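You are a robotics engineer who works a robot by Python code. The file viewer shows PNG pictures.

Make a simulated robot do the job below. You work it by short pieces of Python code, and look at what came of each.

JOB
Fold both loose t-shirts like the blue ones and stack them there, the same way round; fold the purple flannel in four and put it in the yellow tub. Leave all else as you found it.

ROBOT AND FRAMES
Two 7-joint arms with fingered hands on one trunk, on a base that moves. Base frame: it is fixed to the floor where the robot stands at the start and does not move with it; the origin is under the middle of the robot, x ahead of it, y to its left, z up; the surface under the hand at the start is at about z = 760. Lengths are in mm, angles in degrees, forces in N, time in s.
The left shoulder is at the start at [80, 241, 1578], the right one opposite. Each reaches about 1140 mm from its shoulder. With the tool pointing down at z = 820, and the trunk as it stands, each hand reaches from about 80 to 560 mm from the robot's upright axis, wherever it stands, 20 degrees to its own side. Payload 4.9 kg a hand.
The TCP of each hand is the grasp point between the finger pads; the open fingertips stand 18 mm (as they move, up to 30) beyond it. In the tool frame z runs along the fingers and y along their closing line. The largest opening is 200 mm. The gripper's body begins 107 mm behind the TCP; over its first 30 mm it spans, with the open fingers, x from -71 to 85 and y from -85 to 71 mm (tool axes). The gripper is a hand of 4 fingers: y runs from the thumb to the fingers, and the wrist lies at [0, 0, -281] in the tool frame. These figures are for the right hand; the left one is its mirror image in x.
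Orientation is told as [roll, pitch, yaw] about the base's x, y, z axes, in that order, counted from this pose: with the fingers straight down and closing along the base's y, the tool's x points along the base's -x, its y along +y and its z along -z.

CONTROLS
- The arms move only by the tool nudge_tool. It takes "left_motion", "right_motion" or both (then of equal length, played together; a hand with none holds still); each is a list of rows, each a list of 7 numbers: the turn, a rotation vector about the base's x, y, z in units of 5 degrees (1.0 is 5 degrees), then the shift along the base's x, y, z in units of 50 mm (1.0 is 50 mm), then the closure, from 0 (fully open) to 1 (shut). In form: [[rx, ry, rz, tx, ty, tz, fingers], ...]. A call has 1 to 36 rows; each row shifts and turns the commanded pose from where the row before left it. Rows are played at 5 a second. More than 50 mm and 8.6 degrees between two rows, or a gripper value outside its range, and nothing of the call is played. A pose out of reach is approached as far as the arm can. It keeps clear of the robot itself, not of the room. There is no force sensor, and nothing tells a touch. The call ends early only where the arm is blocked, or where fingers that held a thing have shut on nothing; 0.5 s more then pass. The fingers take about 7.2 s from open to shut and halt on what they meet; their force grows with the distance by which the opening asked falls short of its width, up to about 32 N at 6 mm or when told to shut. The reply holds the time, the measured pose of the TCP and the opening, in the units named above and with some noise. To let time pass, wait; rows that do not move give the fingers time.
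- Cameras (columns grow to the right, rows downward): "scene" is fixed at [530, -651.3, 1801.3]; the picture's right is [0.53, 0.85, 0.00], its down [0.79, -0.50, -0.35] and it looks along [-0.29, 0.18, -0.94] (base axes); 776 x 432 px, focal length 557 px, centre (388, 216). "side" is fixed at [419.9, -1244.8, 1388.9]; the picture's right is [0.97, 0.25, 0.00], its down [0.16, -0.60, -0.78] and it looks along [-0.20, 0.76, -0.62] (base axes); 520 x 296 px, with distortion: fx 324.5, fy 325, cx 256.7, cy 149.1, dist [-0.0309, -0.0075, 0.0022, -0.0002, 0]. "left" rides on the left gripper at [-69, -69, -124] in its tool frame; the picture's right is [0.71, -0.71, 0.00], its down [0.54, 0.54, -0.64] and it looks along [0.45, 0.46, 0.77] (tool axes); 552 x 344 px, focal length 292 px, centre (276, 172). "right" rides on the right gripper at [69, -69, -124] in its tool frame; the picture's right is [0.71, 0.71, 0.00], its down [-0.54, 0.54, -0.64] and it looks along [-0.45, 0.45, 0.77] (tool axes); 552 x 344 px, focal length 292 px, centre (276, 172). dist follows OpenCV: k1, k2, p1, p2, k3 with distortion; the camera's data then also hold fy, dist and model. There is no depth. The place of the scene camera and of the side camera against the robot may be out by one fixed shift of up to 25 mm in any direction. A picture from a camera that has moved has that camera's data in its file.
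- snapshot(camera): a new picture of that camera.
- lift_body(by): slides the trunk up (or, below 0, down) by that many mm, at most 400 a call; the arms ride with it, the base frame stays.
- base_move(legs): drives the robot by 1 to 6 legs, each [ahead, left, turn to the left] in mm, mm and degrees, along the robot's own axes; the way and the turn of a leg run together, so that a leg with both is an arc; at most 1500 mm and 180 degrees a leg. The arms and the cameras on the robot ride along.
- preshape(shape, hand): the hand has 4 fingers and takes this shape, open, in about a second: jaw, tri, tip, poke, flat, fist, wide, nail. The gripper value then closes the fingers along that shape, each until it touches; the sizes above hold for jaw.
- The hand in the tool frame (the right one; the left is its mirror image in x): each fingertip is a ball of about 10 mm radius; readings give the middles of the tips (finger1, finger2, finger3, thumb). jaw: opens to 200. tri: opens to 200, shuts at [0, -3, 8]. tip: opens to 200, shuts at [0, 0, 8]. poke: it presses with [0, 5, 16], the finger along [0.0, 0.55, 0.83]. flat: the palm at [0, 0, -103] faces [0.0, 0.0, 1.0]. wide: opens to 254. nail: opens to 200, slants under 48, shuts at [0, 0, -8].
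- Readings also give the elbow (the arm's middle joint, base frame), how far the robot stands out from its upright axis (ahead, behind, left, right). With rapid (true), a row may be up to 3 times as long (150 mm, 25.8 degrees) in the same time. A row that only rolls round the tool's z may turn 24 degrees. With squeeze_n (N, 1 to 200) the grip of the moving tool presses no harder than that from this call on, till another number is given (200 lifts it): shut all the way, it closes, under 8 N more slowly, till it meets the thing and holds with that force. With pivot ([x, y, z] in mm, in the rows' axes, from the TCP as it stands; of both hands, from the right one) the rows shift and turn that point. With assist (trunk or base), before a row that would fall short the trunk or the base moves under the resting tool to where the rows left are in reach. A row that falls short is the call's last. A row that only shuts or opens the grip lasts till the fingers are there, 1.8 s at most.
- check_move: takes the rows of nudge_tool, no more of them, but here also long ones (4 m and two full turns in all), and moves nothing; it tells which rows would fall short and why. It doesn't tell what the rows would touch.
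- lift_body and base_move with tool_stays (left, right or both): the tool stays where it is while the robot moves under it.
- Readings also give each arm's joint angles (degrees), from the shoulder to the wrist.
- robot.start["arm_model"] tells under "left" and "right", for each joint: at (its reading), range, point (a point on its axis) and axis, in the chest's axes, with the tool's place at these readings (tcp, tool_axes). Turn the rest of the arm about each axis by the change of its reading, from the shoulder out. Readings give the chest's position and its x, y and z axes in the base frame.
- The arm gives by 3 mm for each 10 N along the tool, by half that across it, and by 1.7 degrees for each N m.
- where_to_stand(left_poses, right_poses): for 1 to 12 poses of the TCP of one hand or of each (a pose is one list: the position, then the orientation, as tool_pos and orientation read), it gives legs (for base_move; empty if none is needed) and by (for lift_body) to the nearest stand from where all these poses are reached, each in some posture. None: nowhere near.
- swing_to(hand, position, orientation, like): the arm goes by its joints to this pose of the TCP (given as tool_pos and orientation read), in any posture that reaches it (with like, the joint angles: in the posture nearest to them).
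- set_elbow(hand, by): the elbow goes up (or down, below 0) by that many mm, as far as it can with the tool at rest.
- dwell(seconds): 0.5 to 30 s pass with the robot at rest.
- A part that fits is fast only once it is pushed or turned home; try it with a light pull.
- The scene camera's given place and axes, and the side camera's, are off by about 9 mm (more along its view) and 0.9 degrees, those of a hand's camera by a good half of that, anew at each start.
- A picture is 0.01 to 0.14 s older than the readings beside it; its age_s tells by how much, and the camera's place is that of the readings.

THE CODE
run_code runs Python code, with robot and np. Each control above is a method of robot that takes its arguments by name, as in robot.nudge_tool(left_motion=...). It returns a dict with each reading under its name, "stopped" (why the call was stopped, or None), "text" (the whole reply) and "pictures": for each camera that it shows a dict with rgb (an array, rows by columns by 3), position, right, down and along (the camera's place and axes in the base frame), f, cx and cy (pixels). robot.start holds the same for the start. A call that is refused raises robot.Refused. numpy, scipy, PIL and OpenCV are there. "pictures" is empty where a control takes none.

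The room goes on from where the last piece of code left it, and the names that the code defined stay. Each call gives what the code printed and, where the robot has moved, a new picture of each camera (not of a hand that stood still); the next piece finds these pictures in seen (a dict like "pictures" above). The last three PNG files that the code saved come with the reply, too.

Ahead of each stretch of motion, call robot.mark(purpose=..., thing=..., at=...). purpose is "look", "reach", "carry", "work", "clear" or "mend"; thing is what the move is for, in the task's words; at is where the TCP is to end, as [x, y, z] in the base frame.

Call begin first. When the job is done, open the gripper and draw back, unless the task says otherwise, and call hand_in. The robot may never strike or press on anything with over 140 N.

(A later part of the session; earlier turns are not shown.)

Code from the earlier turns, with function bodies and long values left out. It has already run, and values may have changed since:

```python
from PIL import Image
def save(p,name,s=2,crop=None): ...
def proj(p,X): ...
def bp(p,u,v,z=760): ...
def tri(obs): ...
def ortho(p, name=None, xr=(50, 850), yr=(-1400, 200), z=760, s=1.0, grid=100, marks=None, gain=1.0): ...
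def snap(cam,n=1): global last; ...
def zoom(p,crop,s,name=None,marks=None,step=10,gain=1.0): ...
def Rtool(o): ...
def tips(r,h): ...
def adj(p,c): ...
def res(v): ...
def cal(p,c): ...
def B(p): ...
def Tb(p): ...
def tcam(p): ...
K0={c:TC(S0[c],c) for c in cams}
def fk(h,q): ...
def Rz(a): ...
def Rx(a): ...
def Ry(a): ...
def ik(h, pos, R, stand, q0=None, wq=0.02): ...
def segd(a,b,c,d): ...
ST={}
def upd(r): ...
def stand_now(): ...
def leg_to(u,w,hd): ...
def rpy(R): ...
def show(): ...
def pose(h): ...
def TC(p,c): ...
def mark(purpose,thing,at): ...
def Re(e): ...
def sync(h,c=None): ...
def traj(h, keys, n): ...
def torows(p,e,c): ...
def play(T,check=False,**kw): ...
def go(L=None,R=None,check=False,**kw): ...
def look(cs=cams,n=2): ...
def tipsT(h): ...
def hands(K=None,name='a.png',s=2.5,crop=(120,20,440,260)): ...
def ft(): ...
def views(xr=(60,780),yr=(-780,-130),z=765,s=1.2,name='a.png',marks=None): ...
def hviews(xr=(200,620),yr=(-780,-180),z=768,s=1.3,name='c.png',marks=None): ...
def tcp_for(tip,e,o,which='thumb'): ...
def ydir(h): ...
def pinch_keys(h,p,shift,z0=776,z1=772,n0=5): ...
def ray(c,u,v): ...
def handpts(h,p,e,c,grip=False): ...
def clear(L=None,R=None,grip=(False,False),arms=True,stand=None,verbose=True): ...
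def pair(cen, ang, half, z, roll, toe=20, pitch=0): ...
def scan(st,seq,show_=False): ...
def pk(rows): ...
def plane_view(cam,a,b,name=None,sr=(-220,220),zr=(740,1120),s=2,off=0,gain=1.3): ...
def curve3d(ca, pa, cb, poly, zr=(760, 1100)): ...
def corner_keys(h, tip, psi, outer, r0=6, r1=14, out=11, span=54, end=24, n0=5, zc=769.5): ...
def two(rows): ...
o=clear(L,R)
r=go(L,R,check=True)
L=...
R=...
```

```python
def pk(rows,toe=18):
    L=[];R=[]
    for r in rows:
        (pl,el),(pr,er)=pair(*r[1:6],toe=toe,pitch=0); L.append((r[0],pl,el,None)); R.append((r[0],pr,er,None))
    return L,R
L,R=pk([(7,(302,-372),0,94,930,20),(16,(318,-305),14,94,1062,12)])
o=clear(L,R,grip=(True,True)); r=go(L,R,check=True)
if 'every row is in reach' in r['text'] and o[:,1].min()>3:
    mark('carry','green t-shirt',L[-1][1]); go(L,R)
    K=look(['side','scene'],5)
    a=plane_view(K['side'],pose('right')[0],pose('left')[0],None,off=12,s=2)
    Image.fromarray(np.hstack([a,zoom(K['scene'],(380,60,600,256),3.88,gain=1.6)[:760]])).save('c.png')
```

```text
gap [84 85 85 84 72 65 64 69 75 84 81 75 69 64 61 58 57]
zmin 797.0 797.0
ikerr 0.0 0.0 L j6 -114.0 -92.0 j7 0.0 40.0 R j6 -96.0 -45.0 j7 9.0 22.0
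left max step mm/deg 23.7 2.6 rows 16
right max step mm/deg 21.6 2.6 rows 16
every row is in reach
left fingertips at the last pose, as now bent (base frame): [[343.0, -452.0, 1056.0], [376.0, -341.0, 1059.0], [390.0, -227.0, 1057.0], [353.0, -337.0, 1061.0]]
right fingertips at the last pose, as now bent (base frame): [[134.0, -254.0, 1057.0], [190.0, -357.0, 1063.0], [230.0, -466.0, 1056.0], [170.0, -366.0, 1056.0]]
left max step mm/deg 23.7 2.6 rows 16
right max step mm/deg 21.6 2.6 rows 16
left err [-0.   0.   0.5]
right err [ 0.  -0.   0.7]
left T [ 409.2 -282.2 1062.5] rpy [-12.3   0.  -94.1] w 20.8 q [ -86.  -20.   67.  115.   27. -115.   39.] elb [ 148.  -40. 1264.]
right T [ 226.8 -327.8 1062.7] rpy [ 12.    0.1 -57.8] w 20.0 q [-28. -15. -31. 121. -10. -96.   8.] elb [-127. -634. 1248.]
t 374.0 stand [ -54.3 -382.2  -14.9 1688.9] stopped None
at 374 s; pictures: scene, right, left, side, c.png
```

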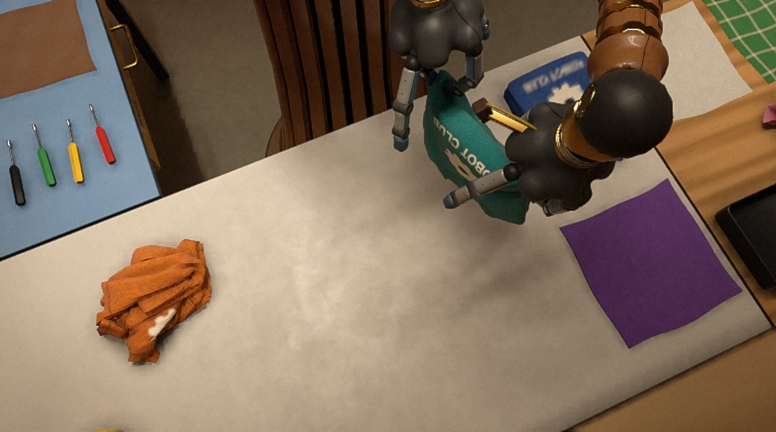

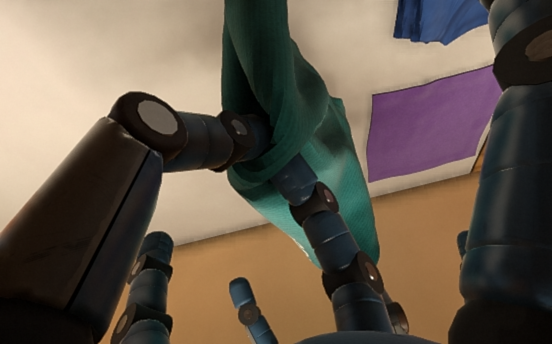

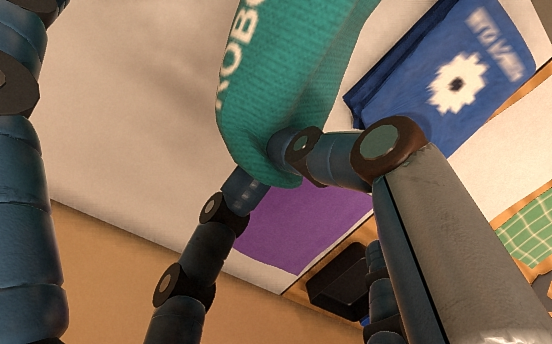

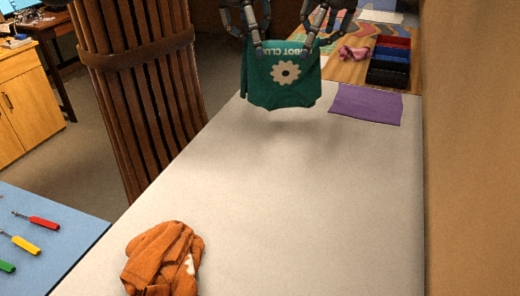

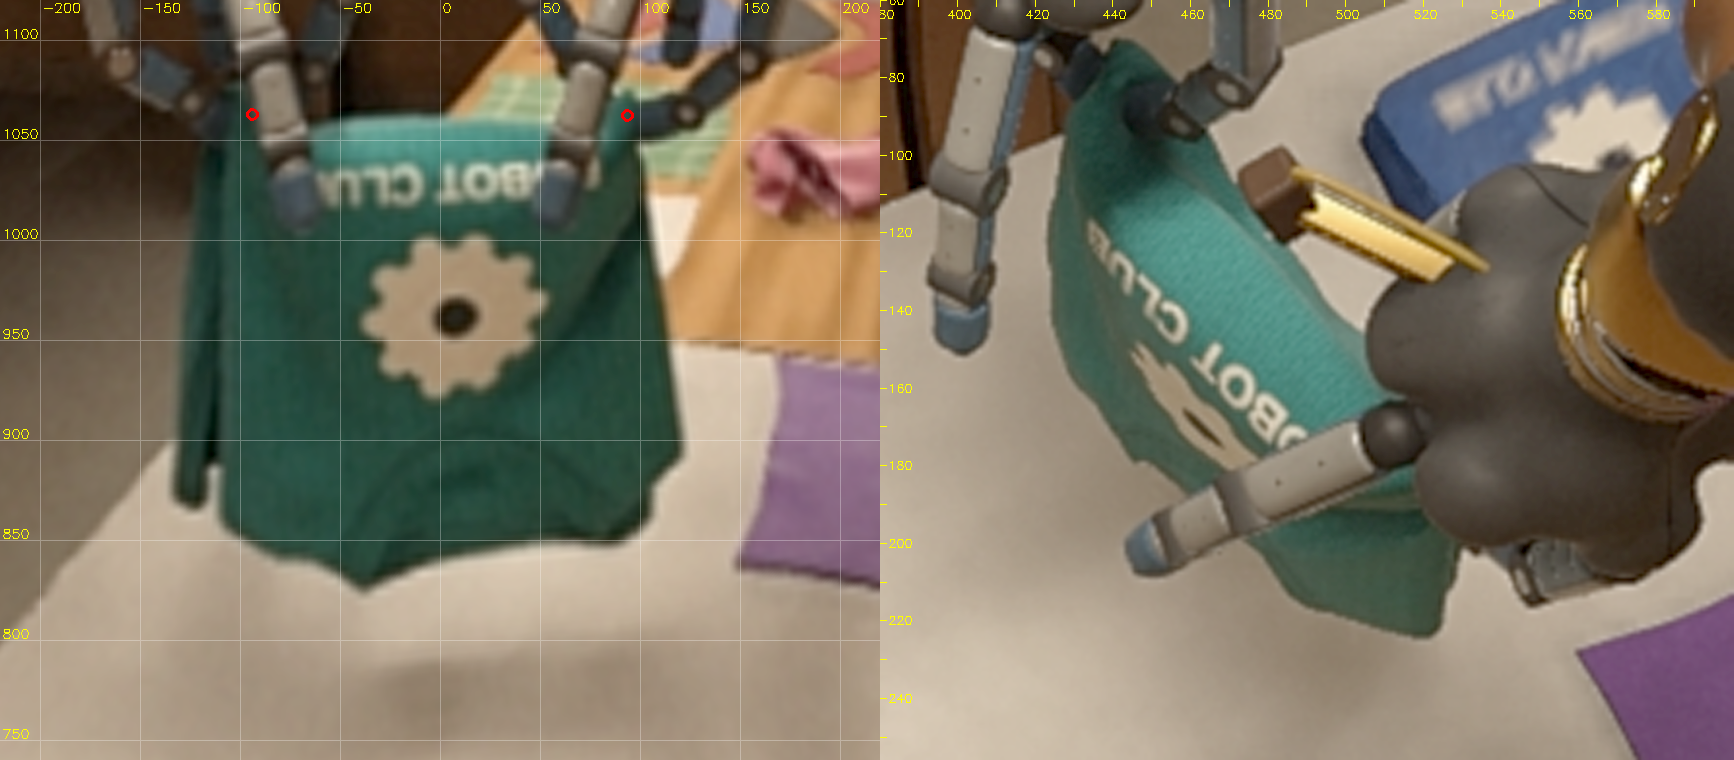

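```python
L,R=pk([(9,(345,-250),55,96,1072,9),(17,(372,-190),90,96,1075,8)],toe=14)
o=clear(L,R,grip=(True,True)); r=go(L,R,check=True)
if 'every row is in reach' in r['text'] and o[:,1].min()>3:
    mark('carry','green t-shirt',L[-1][1]); go(L,R)
    K=look(['side','scene'],5)
    a=plane_view(K['scene'],pose('right')[0],pose('left')[0],None,off=12,s=2)
    Image.fromarray(np.hstack([a,zoom(K['side'],(250,0,360,125),6.08,gain=1.8)[:760]])).save('c.png')
```

```text
gap [57 57 54 52 49 47 47 49 51 54 55 55 53 51 50 50 50 50]
zmin 1040.0 1040.0
ikerr 0.0 0.0 L j6 -114.0 -103.0 j7 41.0 90.0 R j6 -105.0 -96.0 j7 -60.0 10.0
left max step mm/deg 16.5 6.7 rows 17
right max step mm/deg 15.7 5.8 rows 17
every row is in reach
left fingertips at the last pose, as now bent (base frame): [[463.0, -192.0, 1070.0], [359.0, -140.0, 1072.0], [249.0, -107.0, 1070.0], [351.0, -161.0, 1073.0]]
right fingertips at the last pose, as now bent (base frame): [[215.0, -351.0, 1070.0], [330.0, -329.0, 1075.0], [445.0, -325.0, 1069.0], [331.0, -351.0, 1070.0]]
left max step mm/deg 16.5 6.7 rows 17
right max step mm/deg 15.7 5.8 rows 17
left err [ 0.8 -0.1  0.7]
right err [-0.8 -0.2  0.1]
left T [ 372.8  -94.1 1075.7] rpy [ -8.2   0.  -13.9] w 17.6 q [-47. -39.  52. 127.  38. -98. 100.] elb [  -9.   75. 1325.]
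right T [ 371.2 -286.2 1075.1] rpy [ 7.7  0.3 13.7] w 20.0 q [ -28.   11.  -26.  100.   12. -106.  -61.] elb [  72. -591. 1257.]
t 378.3 stand [ -54.3 -382.2  -14.9 1689.4] stopped None
at 379 s; pictures: scene, right, left, side, c.png
```

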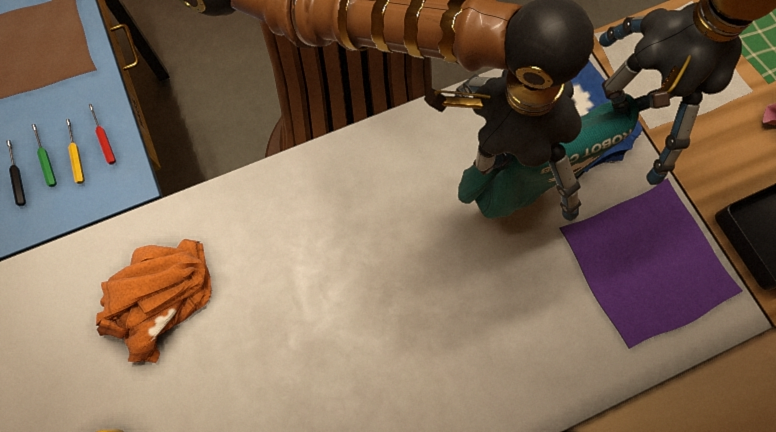

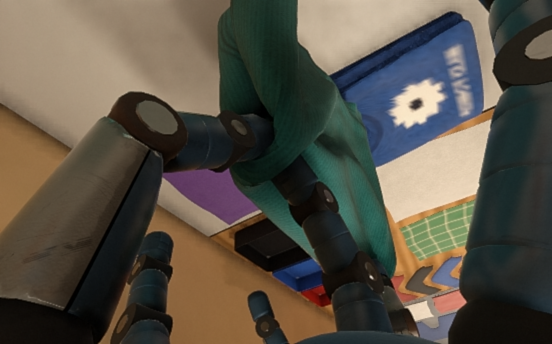

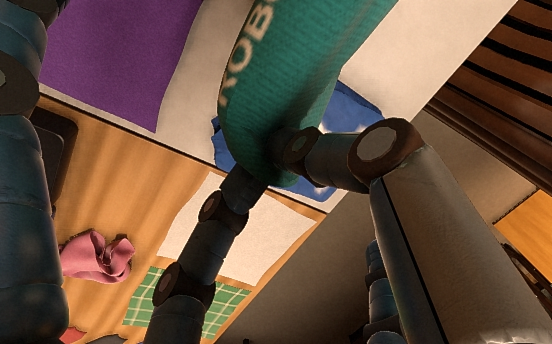

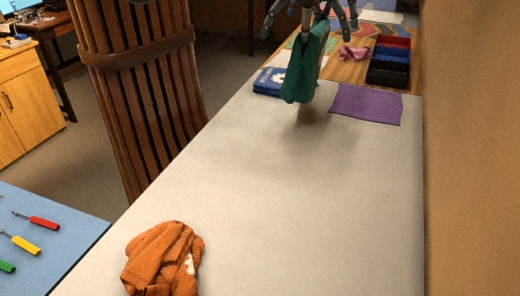

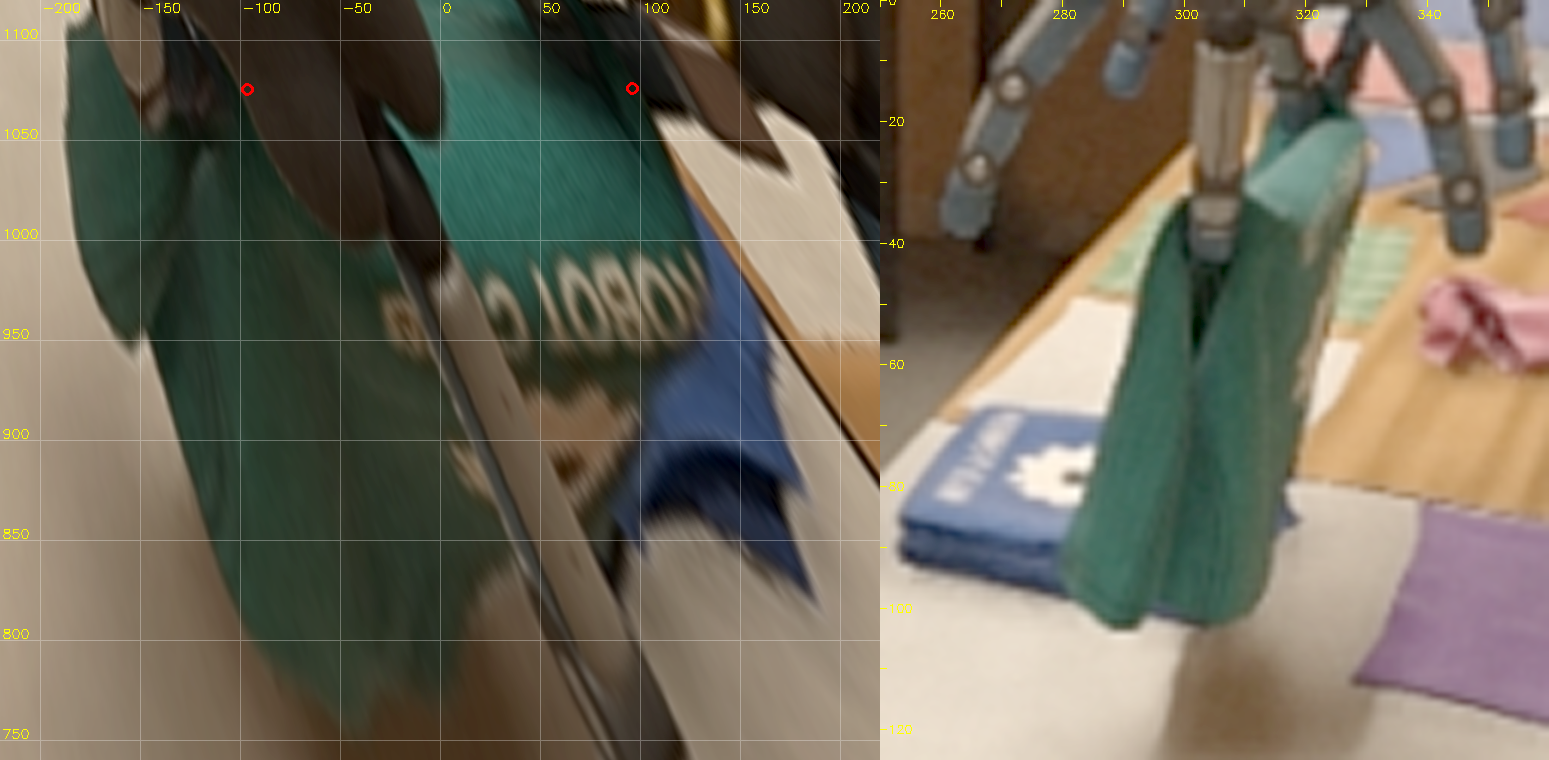

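```python
L,R=pk([(9,(385,-20),90,96,1062,8),(13,(362,-12),90,96,1015,9),(21,(250,-12),90,96,925,13),(29,(142,-12),90,95,822,18)],toe=14)
o=clear(L,R,grip=(True,True)); r=go(L,R,check=True)
```

```text
gap [50 50 50 50 50 50 50 50 50 50 50 51 53 54 56 58 60 63 65 68 71 73 76 80 84 87 91 93 95 96]
zmin 799.0 799.0
ikerr 0.0 0.0 L j6 -97.0 -63.0 j7 50.0 99.0 R j6 -105.0 -57.0 j7 -60.0 -38.0
left max step mm/deg 27.5 0.8 rows 29
right max step mm/deg 27.5 0.8 rows 29
every row is in reach
left fingertips at the last pose, as now bent (base frame): [[258.0, 14.0, 817.0], [157.0, 64.0, 817.0], [45.0, 99.0, 817.0], [147.0, 45.0, 822.0]]
right fingertips at the last pose, as now bent (base frame): [[11.0, -141.0, 817.0], [126.0, -121.0, 823.0], [241.0, -116.0, 817.0], [127.0, -142.0, 815.0]]
at 379 s; pictures: scene, side
```

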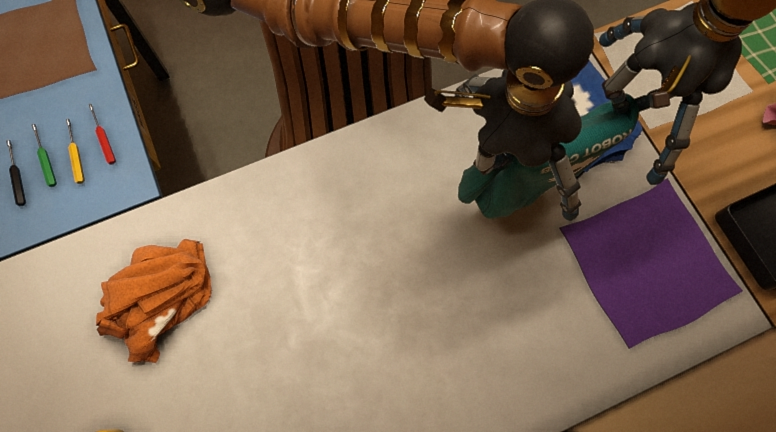

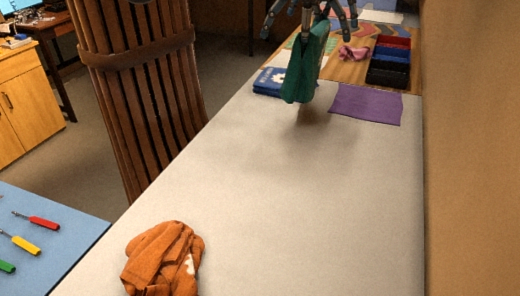

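```python
L,R=pk([(11,(388,-14),90,96,1060,8),(16,(365,-12),90,96,1015,9),(25,(252,-13),90,96,925,13),(34,(142,-13),90,95,822,18)],toe=14)
mark('carry','green t-shirt',L[-1][1]); go(L,R)
K=views(xr=(60,440),yr=(-220,200),z=805,s=1.8)
```

```text
left max step mm/deg 23.9 0.7 rows 34
right max step mm/deg 23.9 0.7 rows 34
left err [-0.6 -0.3  1.6]
right err [-0.9 -0.4  1.3]
left T [141.4  81.7 823.6] rpy [-18.1   0.  -13.9] w 17.6 q [-26. -47.  42.  86.  55. -64.  52.] elb [-132.   53. 1364.]
right T [ 141.1 -108.4  823.3] rpy [17.6  0.  14.1] w 16.8 q [-52.   9. -34.  66.  17. -59. -39.] elb [  27. -555. 1253.]
t 386.2 stand [ -54.3 -382.2  -14.9 1689.1] stopped None
at 386 s; pictures: scene, right, left, side, a.png
```

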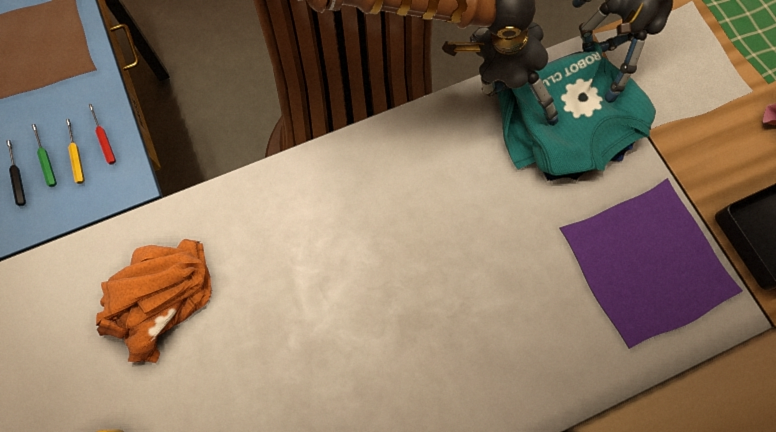

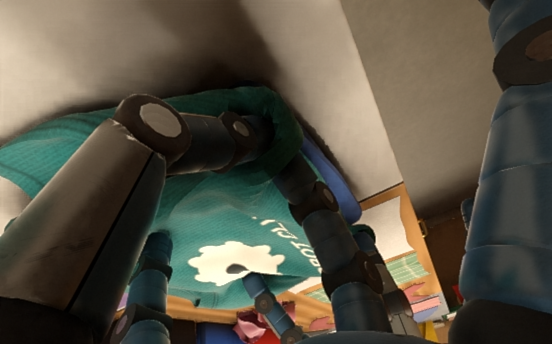

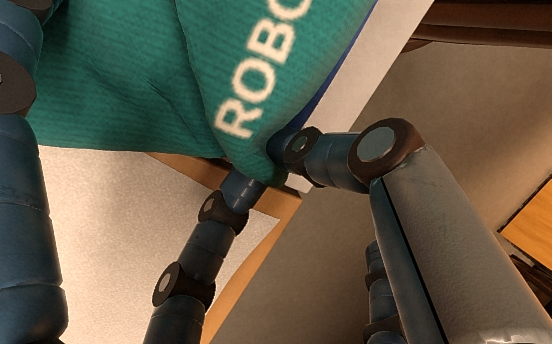

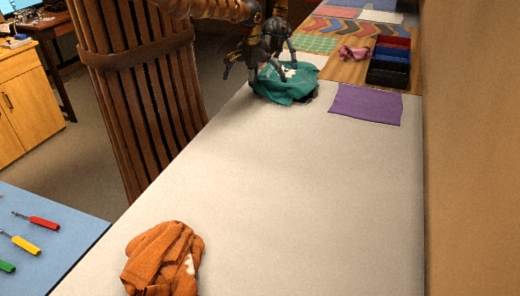

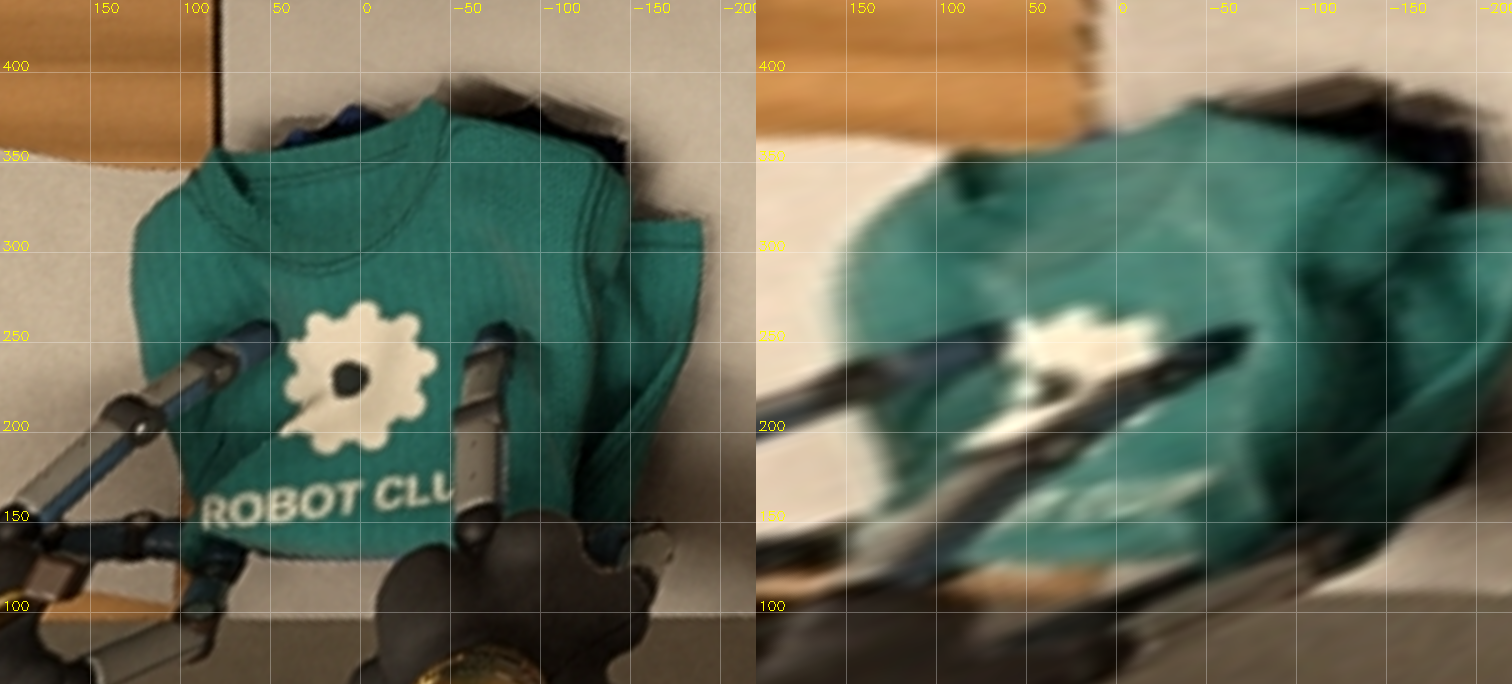

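```python
L=[(4,(141,86,824),None,0.84),(8,(143,122,850),(-22,0,-14),0.8),(18,(305,128,872),(-24,0,-20),0.78)]
R=[(4,(141,-112,824),None,0.84),(8,(143,-148,850),(22,0,14),0.8),(18,(325,-152,872),(24,0,20),0.78)]
o=clear(L,R); r=go(L,R,check=True)
if 'every row is in reach' in r['text'] and o[:,1].min()>3:
    mark('mend','green t-shirt shoulders',L[-1][1]); go(L,R)
    K=look(['scene','side'],4); Kh=look(['left','right'],3)
    Image.fromarray(np.hstack([ortho(k,None,xr=(90,430),yr=(-220,180),z=805,s=1.45,grid=50,gain=g) for k,g in ((K['scene'],1.5),(Kh['left'],1.3),(Kh['right'],1.5))])).save('a.png')
```

```text
gap [ 96  91  88  85  83  96 121 146 159 162 164 166 168 170 172 171 169 167 166]
zmin 796.0 796.0
ikerr 0.0 0.0 L j6 -75.0 -63.0 j7 45.0 50.0 R j6 -65.0 -57.0 j7 -69.0 -38.0
left max step mm/deg 24.0 1.4 rows 18
right max step mm/deg 26.9 1.4 rows 18
every row is in reach
left fingertips at the last pose, as now bent (base frame): [[422.0, 24.0, 868.0], [324.0, 86.0, 866.0], [216.0, 132.0, 867.0], [313.0, 68.0, 873.0]]
right fingertips at the last pose, as now bent (base frame): [[188.0, -222.0, 867.0], [300.0, -190.0, 873.0], [415.0, -172.0, 867.0], [303.0, -208.0, 863.0]]
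left max step mm/deg 24.0 1.4 rows 18
right max step mm/deg 26.9 1.4 rows 18
left err [-0.5 -0.3  0.2]
right err [-0.7  0.1 -0.1]
left T [304.5 127.7 872.2] rpy [-24.    0.1 -20.1] w 44.0 q [-54. -44.  64.  75.  65. -76.  49.] elb [  10.  117. 1352.]
right T [ 324.3 -151.9  871.9] rpy [23.8  0.2 20.1] w 42.4 q [-40.  16. -26.  61.  30. -66. -70.] elb [  97. -552. 1270.]
t 390.4 stand [ -54.3 -382.2  -14.9 1689. ] stopped None
at 390 s; pictures: scene, right, left, side, a.png
```

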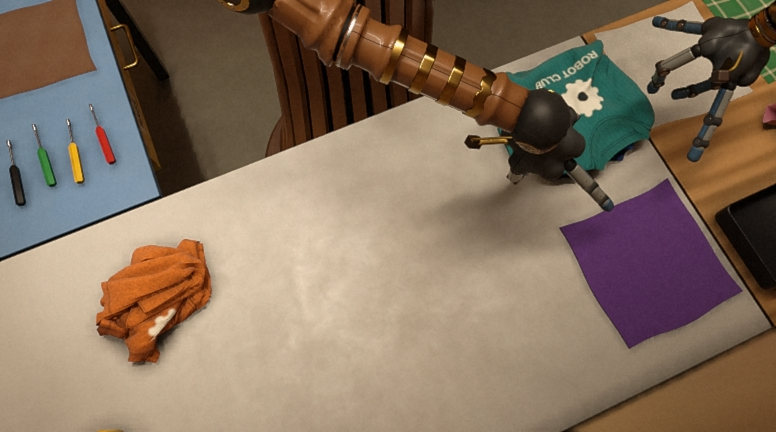

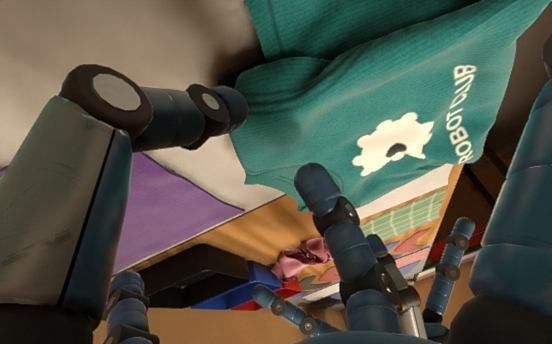

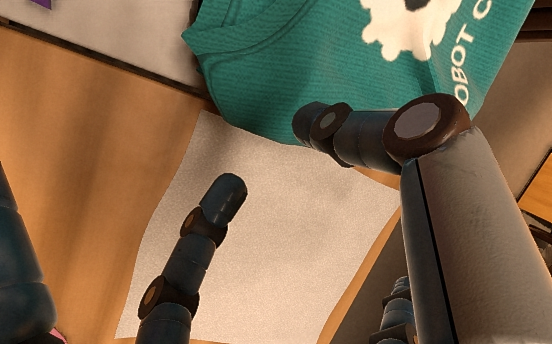

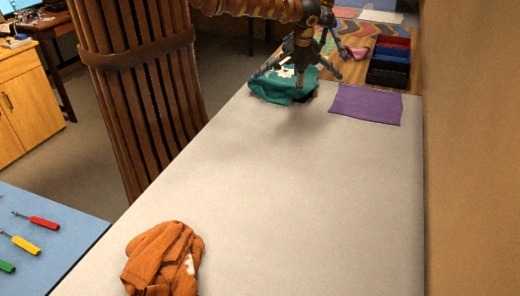

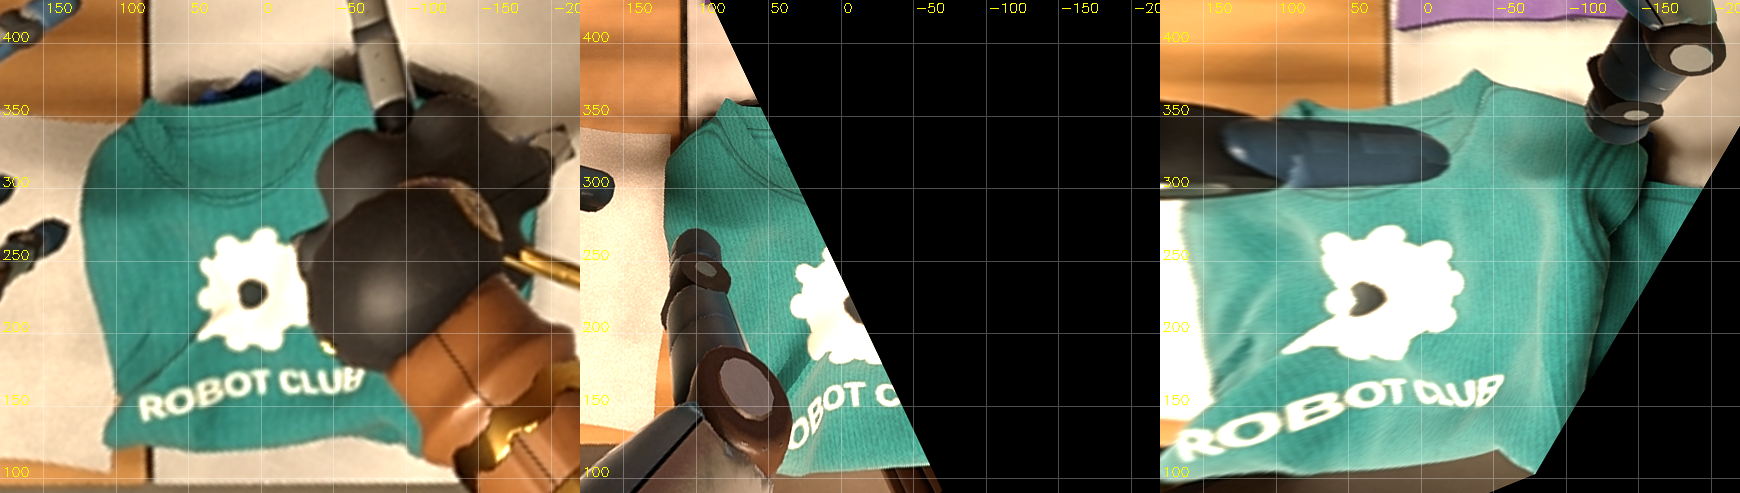

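```python
Image.fromarray(np.hstack([zoom(Kh['left'],(160,0,360,170),4,gain=1.6),zoom(K['scene'],(590,70,680,172),6.667,gain=1.6)[:680]])).save('a.png')
Image.fromarray(np.hstack([zoom(Kh['right'],(190,0,390,200),3.4,gain=1.8),zoom(K['side'],(240,55,330,115),11.34,gain=1.6)[:680]])).save('b.png')
print(curve3d(Kh['left'],[(183,34),(200,62),(210,92),(225,118),(250,133),(285,143)],K['scene'],[(643,138),(651,131),(655,117),(653,105),(643,92),(630,78),(612,62)],zr=(765,860)).round())
print(curve3d(Kh['right'],[(245,183),(238,160),(236,85),(245,72),(265,63),(290,57),(330,58)],K['side'],[(316,88),(311,96),(304,101),(296,101),(290,99),(283,95),(275,94)],zr=(765,860)).round())
```

```text
[[362.  79. 825.   4.]
 [348.  90. 812.   0.]
 [336. 105. 804.   0.]
 [321. 118. 804.   0.]
 [302. 122. 811.   0.]
 [273. 120. 810.   0.]]
[[ 379.  -46.  810.    4.]
 [ 374.  -62.  793.    0.]
 [ 338. -117.  765.    0.]
 [ 326. -125.  767.    0.]
 [ 309. -122.  765.    0.]
 [ 289. -115.  765.    0.]
 [ 259.  -94.  765.    1.]]
at 390 s; pictures: a.png, b.png
```

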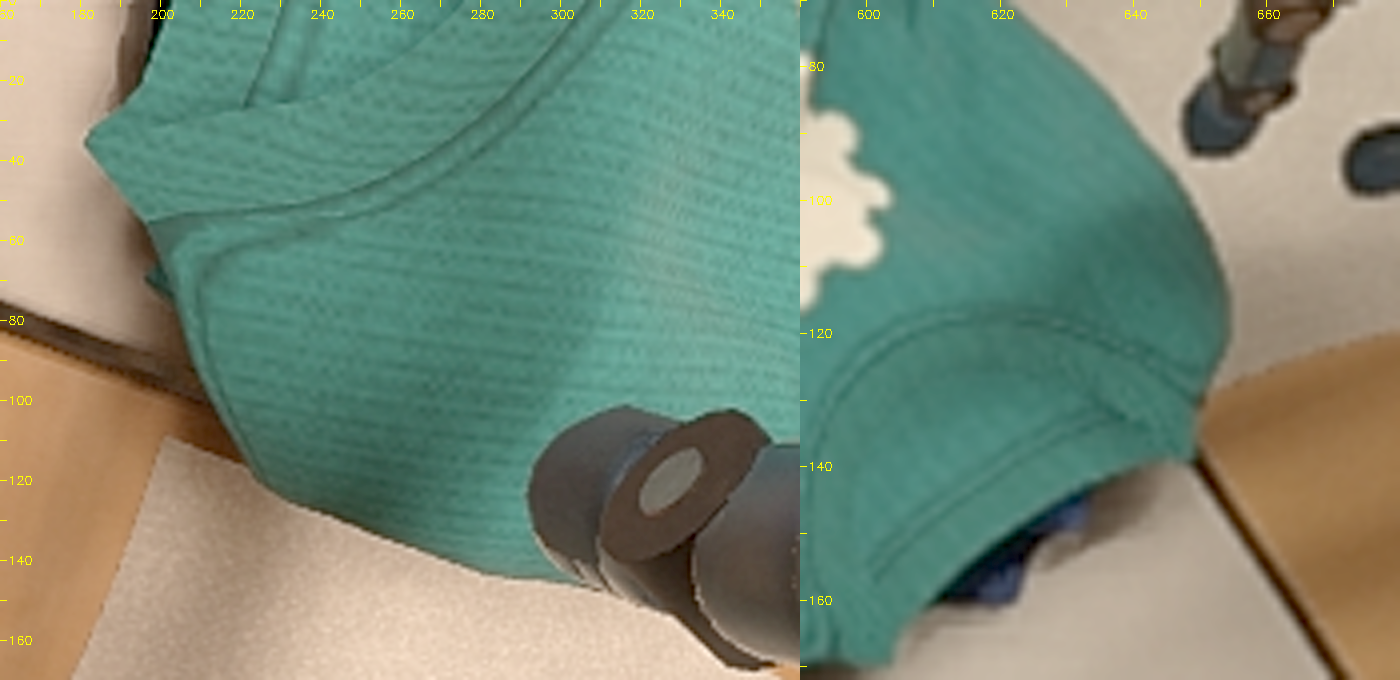

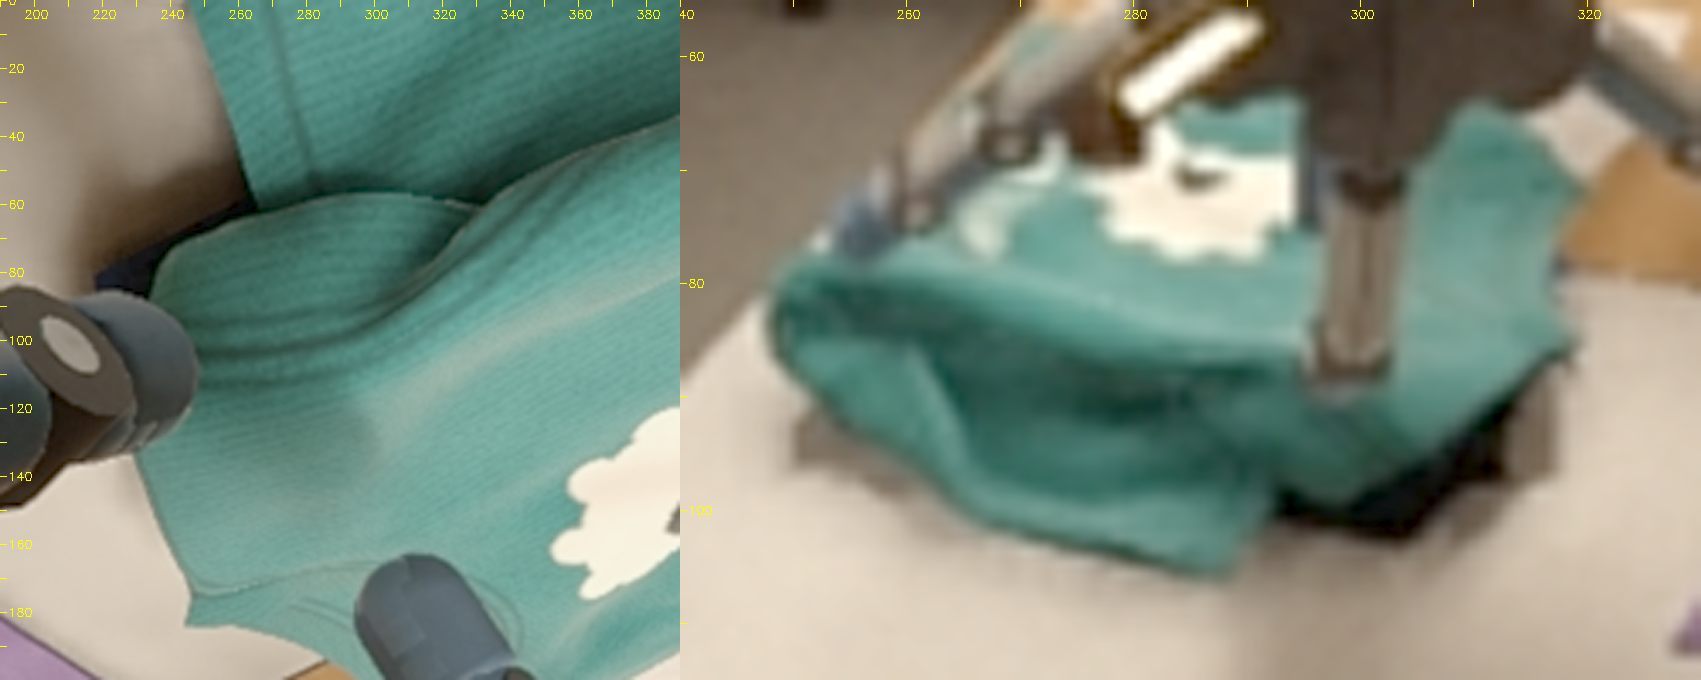

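```python
print(tri([(Kh['right'],240,76),(K['side'],298,99)]))
eL0=(-24,0,-28); eL1=(-32,0,-28); eR0=(24,0,22); eR1=(32,0,22)
L=[(7,tcp_for((327,131,796),eL0,36,'f2'),eL0,0.82),(11,tcp_for((321,119,797),eL0,20,'f2'),eL0,0.9),(15,tcp_for((314,106,802),eL1,3,'f2'),eL1,1.0),(19,None,None,1.0)]
R=[(7,tcp_for((346,-150,788),eR0,40,'thumb'),eR0,0.8),(11,tcp_for((340,-135,789),eR0,22,'thumb'),eR0,0.89),(15,tcp_for((334,-119,796),eR1,3,'thumb'),eR1,1.0),(19,None,None,1.0)]
L.append((25,L[-2][1]+[-3,0,50],(-24,0,-24),1.0)); R.append((25,R[-2][1]+[-10,-6,56],(24,0,20),1.0))
o=clear(L,R); r=go(L,R,check=True)
if 'every row is in reach' in r['text'] and o[:,1].min()>3:
    mark('reach','green t-shirt shoulders',L[2][1]); go(L,R,squeeze_n=9); ft()
    K=look(['scene','side'],4); Kh=look(['left','right'],3)
    zoom(K['side'],(235,45,345,120),10,'b.png',gain=1.7)
```

```text
(array([ 328.4, -136.2,  781.5]), [0.2652933894277197, 0.26529338942774483])
gap [166 163 155 144 132 120 110 103 100  97  94  91  88  85  84  83  83  83  83  83  84  87  90  94  97  98]
zmin 784.0 776.0
ikerr 0.0 0.0 L j6 -77.0 -72.0 j7 33.0 48.0 R j6 -65.0 -47.0 j7 -94.0 -68.0
left max step mm/deg 12.6 2.8 rows 25
right max step mm/deg 14.4 2.8 rows 25
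every row is in reach
left fingertips at the last pose, as now bent (base frame): [[446.0, -19.0, 877.0], [332.0, 75.0, 845.0], [199.0, 133.0, 875.0], [302.0, 27.0, 870.0]]
right fingertips at the last pose, as now bent (base frame): [[161.0, -204.0, 877.0], [296.0, -135.0, 871.0], [446.0, -141.0, 878.0], [308.0, -193.0, 845.0]]
left max step mm/deg 12.6 2.8 rows 25
right max step mm/deg 14.4 2.8 rows 25
left err [ 0.6 -0.3 -0.5]
right err [-0.4 -0.3  0.2]
left T [309.1 100.8 864.4] rpy [-24.2   0.  -24.1] w 20.0 q [-54. -42.  62.  76.  64. -76.  49.] elb [  15.  112. 1347.]
right T [ 321.5 -120.2  865.1] rpy [23.9  0.1 20.2] w 18.0 q [-44.  20. -26.  55.  32. -62. -68.] elb [ 114. -530. 1281.]
t 395.9 stand [ -54.3 -382.2  -14.9 1689.1] stopped None
tips L [-116.4    0.4    6.    -0.1    9.2    1.8  114.9   -0.5    6.3    0.4  -14.6    3.6] 
tips R [ 115.5   -0.3    5.5    0.6   16.     4.2 -114.5    0.6    5.8    0.7   -6.8    3.9]
at 396 s; pictures: scene, right, left, side, b.png
```

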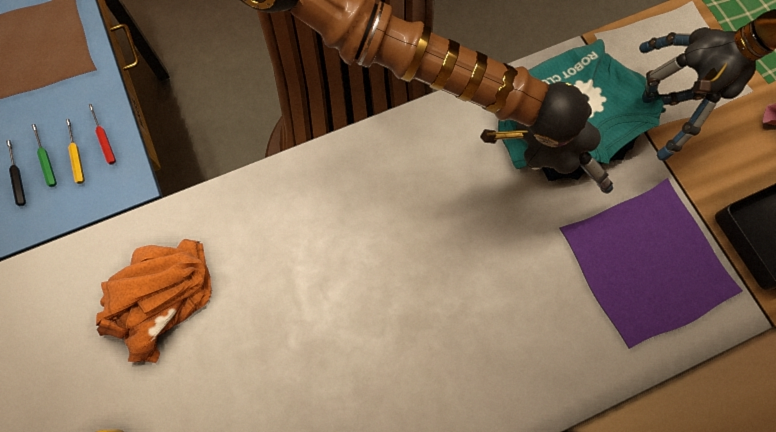

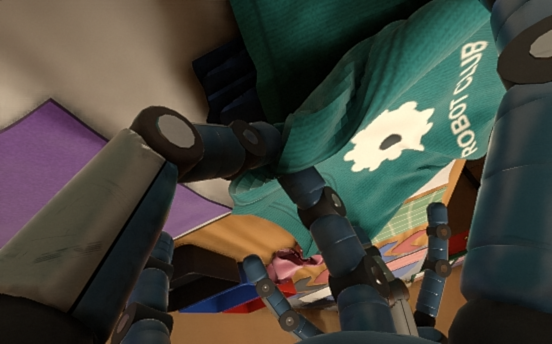

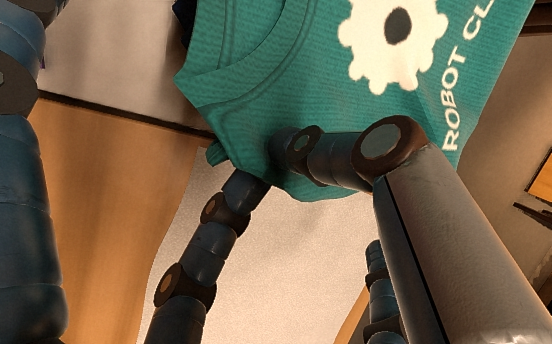

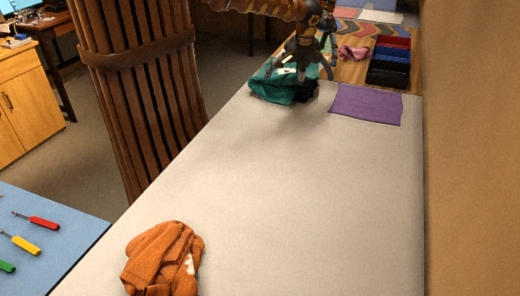

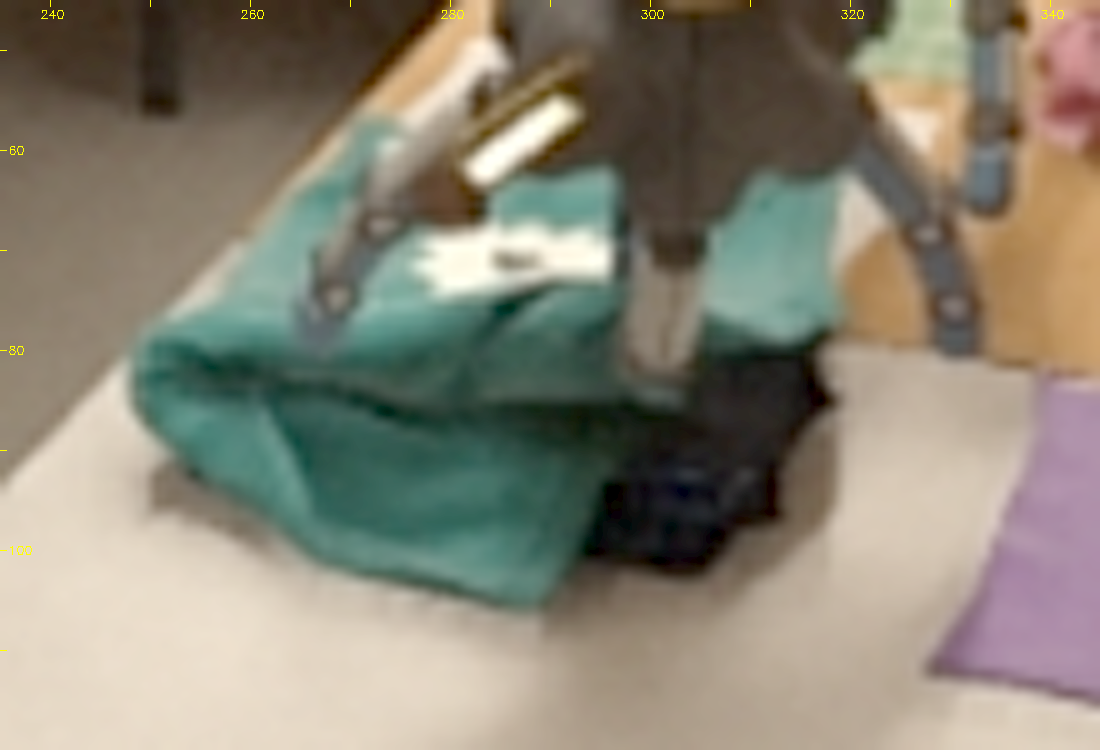

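```python
def pk(rows,toe=18):
    L=[];R=[]
    for r in rows:
        (pl,el),(pr,er)=pair(*r[1:6],toe=(r[7] if len(r)>7 else toe),pitch=(r[6] if len(r)>6 else 0)); L.append((r[0],pl,el,None)); R.append((r[0],pr,er,None))
    return L,R
def scan2(st,rows,toe=18,verbose=True):
    L,R=pk(rows,toe); q={h:np.array(ST[h+'_joint angles'],float) for h in('left','right')}
    for l,r_ in zip(L,R):
        s=''
        for h,k in(('left',l),('right',r_)):
            q[h],er,pts=ik(h,k[1],Re(k[2]),st,q[h]); s+=f"{h[0]} {er:4.0f} {q[h].round().astype(int)} elb {pts[1].round().astype(int)}  "
        print(s)
rows=[(8,(315,-10),90,112,1120,18,-18),(16,(335,-40),85,113,1295,10,-35),(26,(385,-330),45,113,1295,8,-38),(36,(352,-700),0,113,1265,8,-38),
      (40,(352,-690),0,113,1215,8,-36),(50,(352,-470),0,113,1020,10,-20),(60,(352,-245),0,113,790,14,0)]
s=list(stand_now())
for z in (1740,1800):
    s[3]=z; print(z); scan2(s,rows)
```

```text
1740
l    0 [-30 -53  63 111  71 -78  53] elb [-129  100 1454]  r    0 [-44   8 -27  99   7 -80 -53] elb [  41 -573 1303]  
l    0 [-21 -55  71 131  80 -77  53] elb [-180   73 1474]  r    0 [-48   9 -31 119 -15 -96 -47] elb [  42 -561 1305]  
l    0 [-64 -39  70 134  66 -83  60] elb [  73  103 1385]  r    0 [ -44  -10  -26  137  -42 -106  -32] elb [ -83 -644 1294]  
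l    0 [ -48   25   32   93   27 -111   23] elb [ 210 -361 1352]  r    3 [ -27  -29   -9  146  -44 -104  -17] elb [-215 -670 1330]  
l    0 [ -48   23   32   90   26 -107   20] elb [ 203 -346 1343]  r    0 [-26 -31  -9 141 -41 -98 -12] elb [-231 -671 1338]  
l    0 [ -42    7   35   87   17 -101    5] elb [ 158 -236 1301]  r    0 [-25 -22 -27 111 -32 -88  16] elb [-168 -642 1312]  
l    0 [-22  11  36  50 -11 -73 -11] elb [ 198 -225 1308]  r    0 [-47   7 -35  55  -8 -52  54] elb [  26 -571 1301]  
1800
l    0 [-31 -50  60 104  69 -73  49] elb [-115   92 1498]  r    0 [-45   7 -27  91   7 -72 -54] elb [  35 -576 1362]  
l    0 [-20 -54  65 126  77 -72  48] elb [-180   62 1524]  r    0 [-48   5 -30 115 -17 -88 -46] elb [  16 -579 1358]  
l    0 [-57 -36  62 129  62 -82  52] elb [  47   72 1425]  r    0 [-43 -15 -25 132 -41 -96 -27] elb [-114 -660 1359]  
l    0 [ -47   23   32   87   28 -104   20] elb [ 204 -344 1402]  r    0 [-28 -32  -8 139 -42 -96 -11] elb [-237 -677 1401]  
l    0 [ -47   21   31   83   26 -100   17] elb [ 199 -333 1396]  r    0 [-27 -33  -8 134 -40 -91  -6] elb [-241 -676 1403]  
l    0 [-40   8  34  77  16 -93   2] elb [ 165 -240 1363]  r    0 [-26 -20 -26 102 -31 -81  20] elb [-157 -643 1368]  
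l    1 [  0  26  17  12 -15 -51  -7] elb [ 313 -221 1415]  r    0 [-64  16 -24  30  -8 -37  61] elb [  59 -503 1383]
at 396 s; pictures: none, as the robot has not moved
```

```python
mark('mend','green t-shirt',(335,70,1295))
upd(robot.lift_body(by=80)); sync('left'); sync('right')
L,R=pk([(8,(312,-10),90,112,1120,18,-18),(17,(335,-20),88,113,1295,10,-35)])
o=clear(L,R,grip=(True,True)); r=go(L,R,check=True)
if 'every row is in reach' in r['text'] and o[:,1].min()>3:
    go(L,R)
    K=look(['scene','side'],4); zoom(K['side'],(220,0,380,130),7,'b.png',gain=1.7)
```

```text
gap [104 104 106 109 112 116 120 124 126 128 130 131 133 135 136 137 138 138]
zmin 921.0 921.0
ikerr 0.0 0.0 L j6 -76.0 -73.0 j7 48.0 51.0 R j6 -91.0 -62.0 j7 -67.0 -48.0
left max step mm/deg 29.1 3.4 rows 17
right max step mm/deg 29.1 3.2 rows 17
every row is in reach
left fingertips at the last pose, as now bent (base frame): [[435.0, -4.0, 1357.0], [354.0, 48.0, 1292.0], [267.0, 83.0, 1225.0], [342.0, 29.0, 1294.0]]
right fingertips at the last pose, as now bent (base frame): [[220.0, -194.0, 1225.0], [308.0, -165.0, 1295.0], [406.0, -167.0, 1357.0], [314.0, -187.0, 1292.0]]
left max step mm/deg 29.1 3.4 rows 17
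right max step mm/deg 29.1 3.2 rows 17
left err [-0.9  0.5  0.9]
right err [-0.3 -0.7  1. ]
left T [ 338.    93.4 1295.9] rpy [-10.  -34.9 -19.9] w 20.0 q [-18. -52.  69. 129.  77. -77.  51.] elb [-184.   48. 1481.]
right T [ 330.8 -133.6 1296. ] rpy [ 10.  -34.9  16. ] w 18.0 q [-46.   9. -32. 116. -13. -91. -49.] elb [  35. -565. 1332.]
t 402.8 stand [ -54.3 -382.2  -14.9 1768.8] stopped None
at 405 s; pictures: scene, right, left, side, b.png
```

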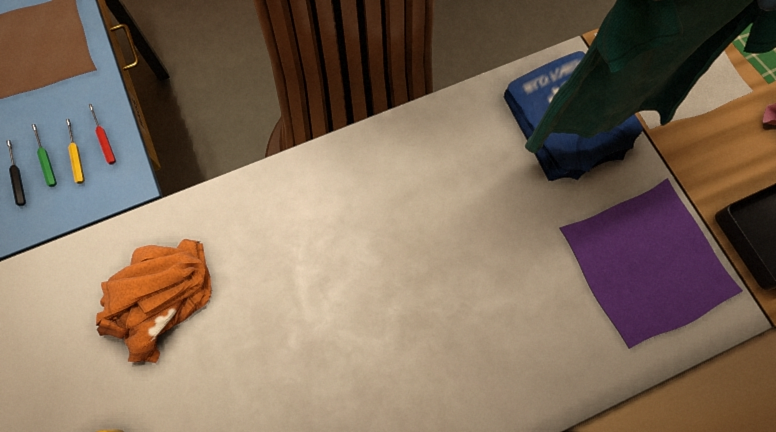

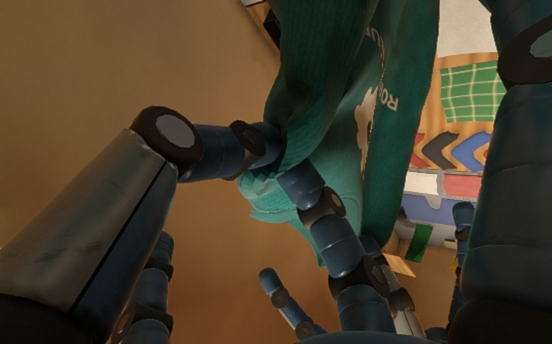

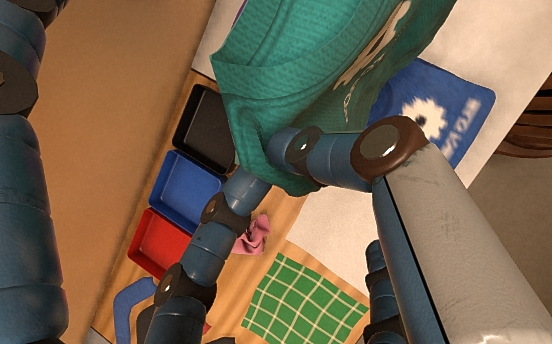

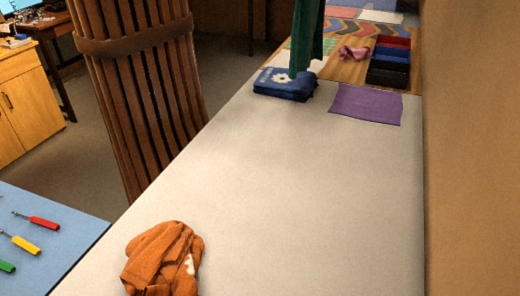

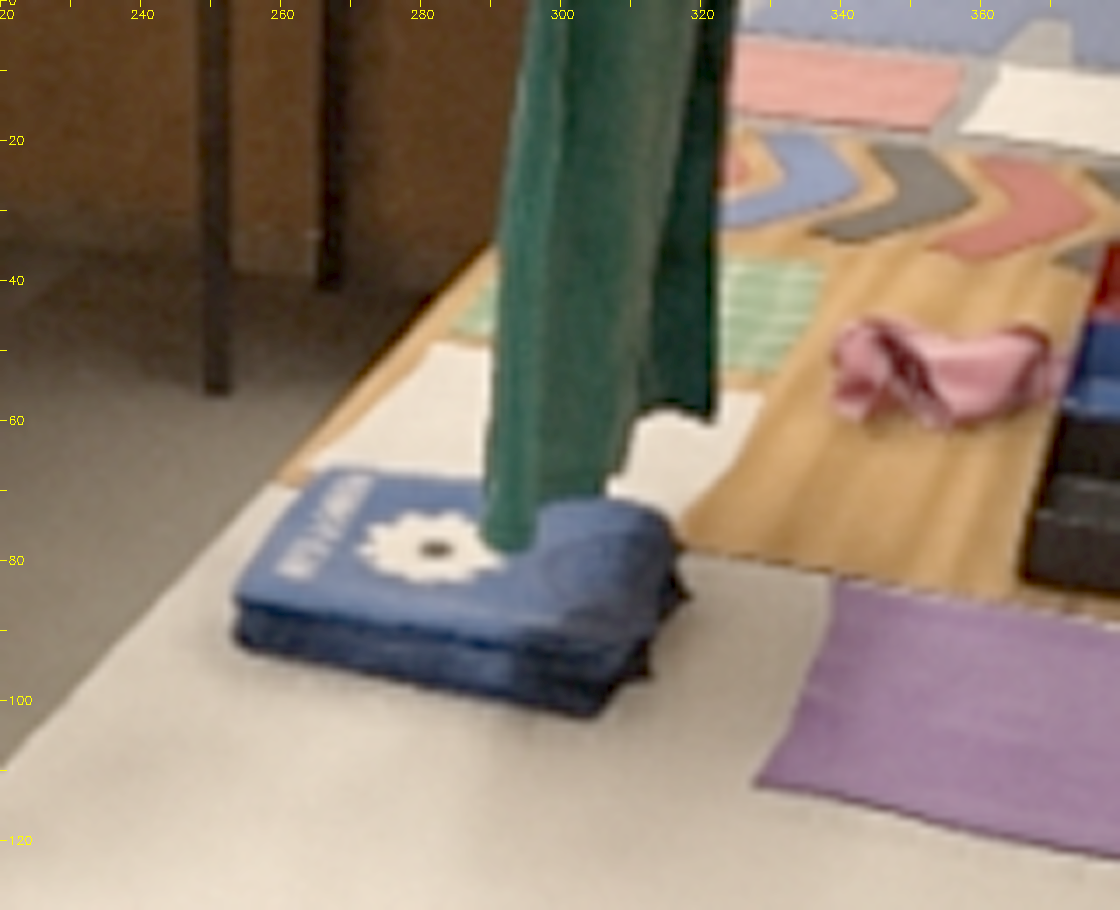

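```python
import inspect
K=look(['scene','side','left','right'])
Image.fromarray(K['scene']['rgb']).resize((1552,864),Image.LANCZOS).save('a.png')
Image.fromarray(K['side']['rgb']).resize((1560,888),Image.LANCZOS).save('b.png')
ortho(K0['scene'],'c.png',xr=(50,800),yr=(-1350,200),z=765,s=1.0,grid=100)
show()
```

```text
left T [ 338.    93.4 1295.9] rpy [-10.  -34.9 -19.9] w 20.0 q [-18. -52.  69. 129.  77. -77.  51.] elb [-184.   48. 1481.]
right T [ 330.8 -133.6 1296. ] rpy [ 10.  -34.9  16. ] w 18.0 q [-46.   9. -32. 116. -13. -91. -49.] elb [  35. -565. 1332.]
t 402.8 stand [ -54.3 -382.2  -14.9 1768.8] stopped None
at 405 s; pictures: a.png, b.png, c.png
```

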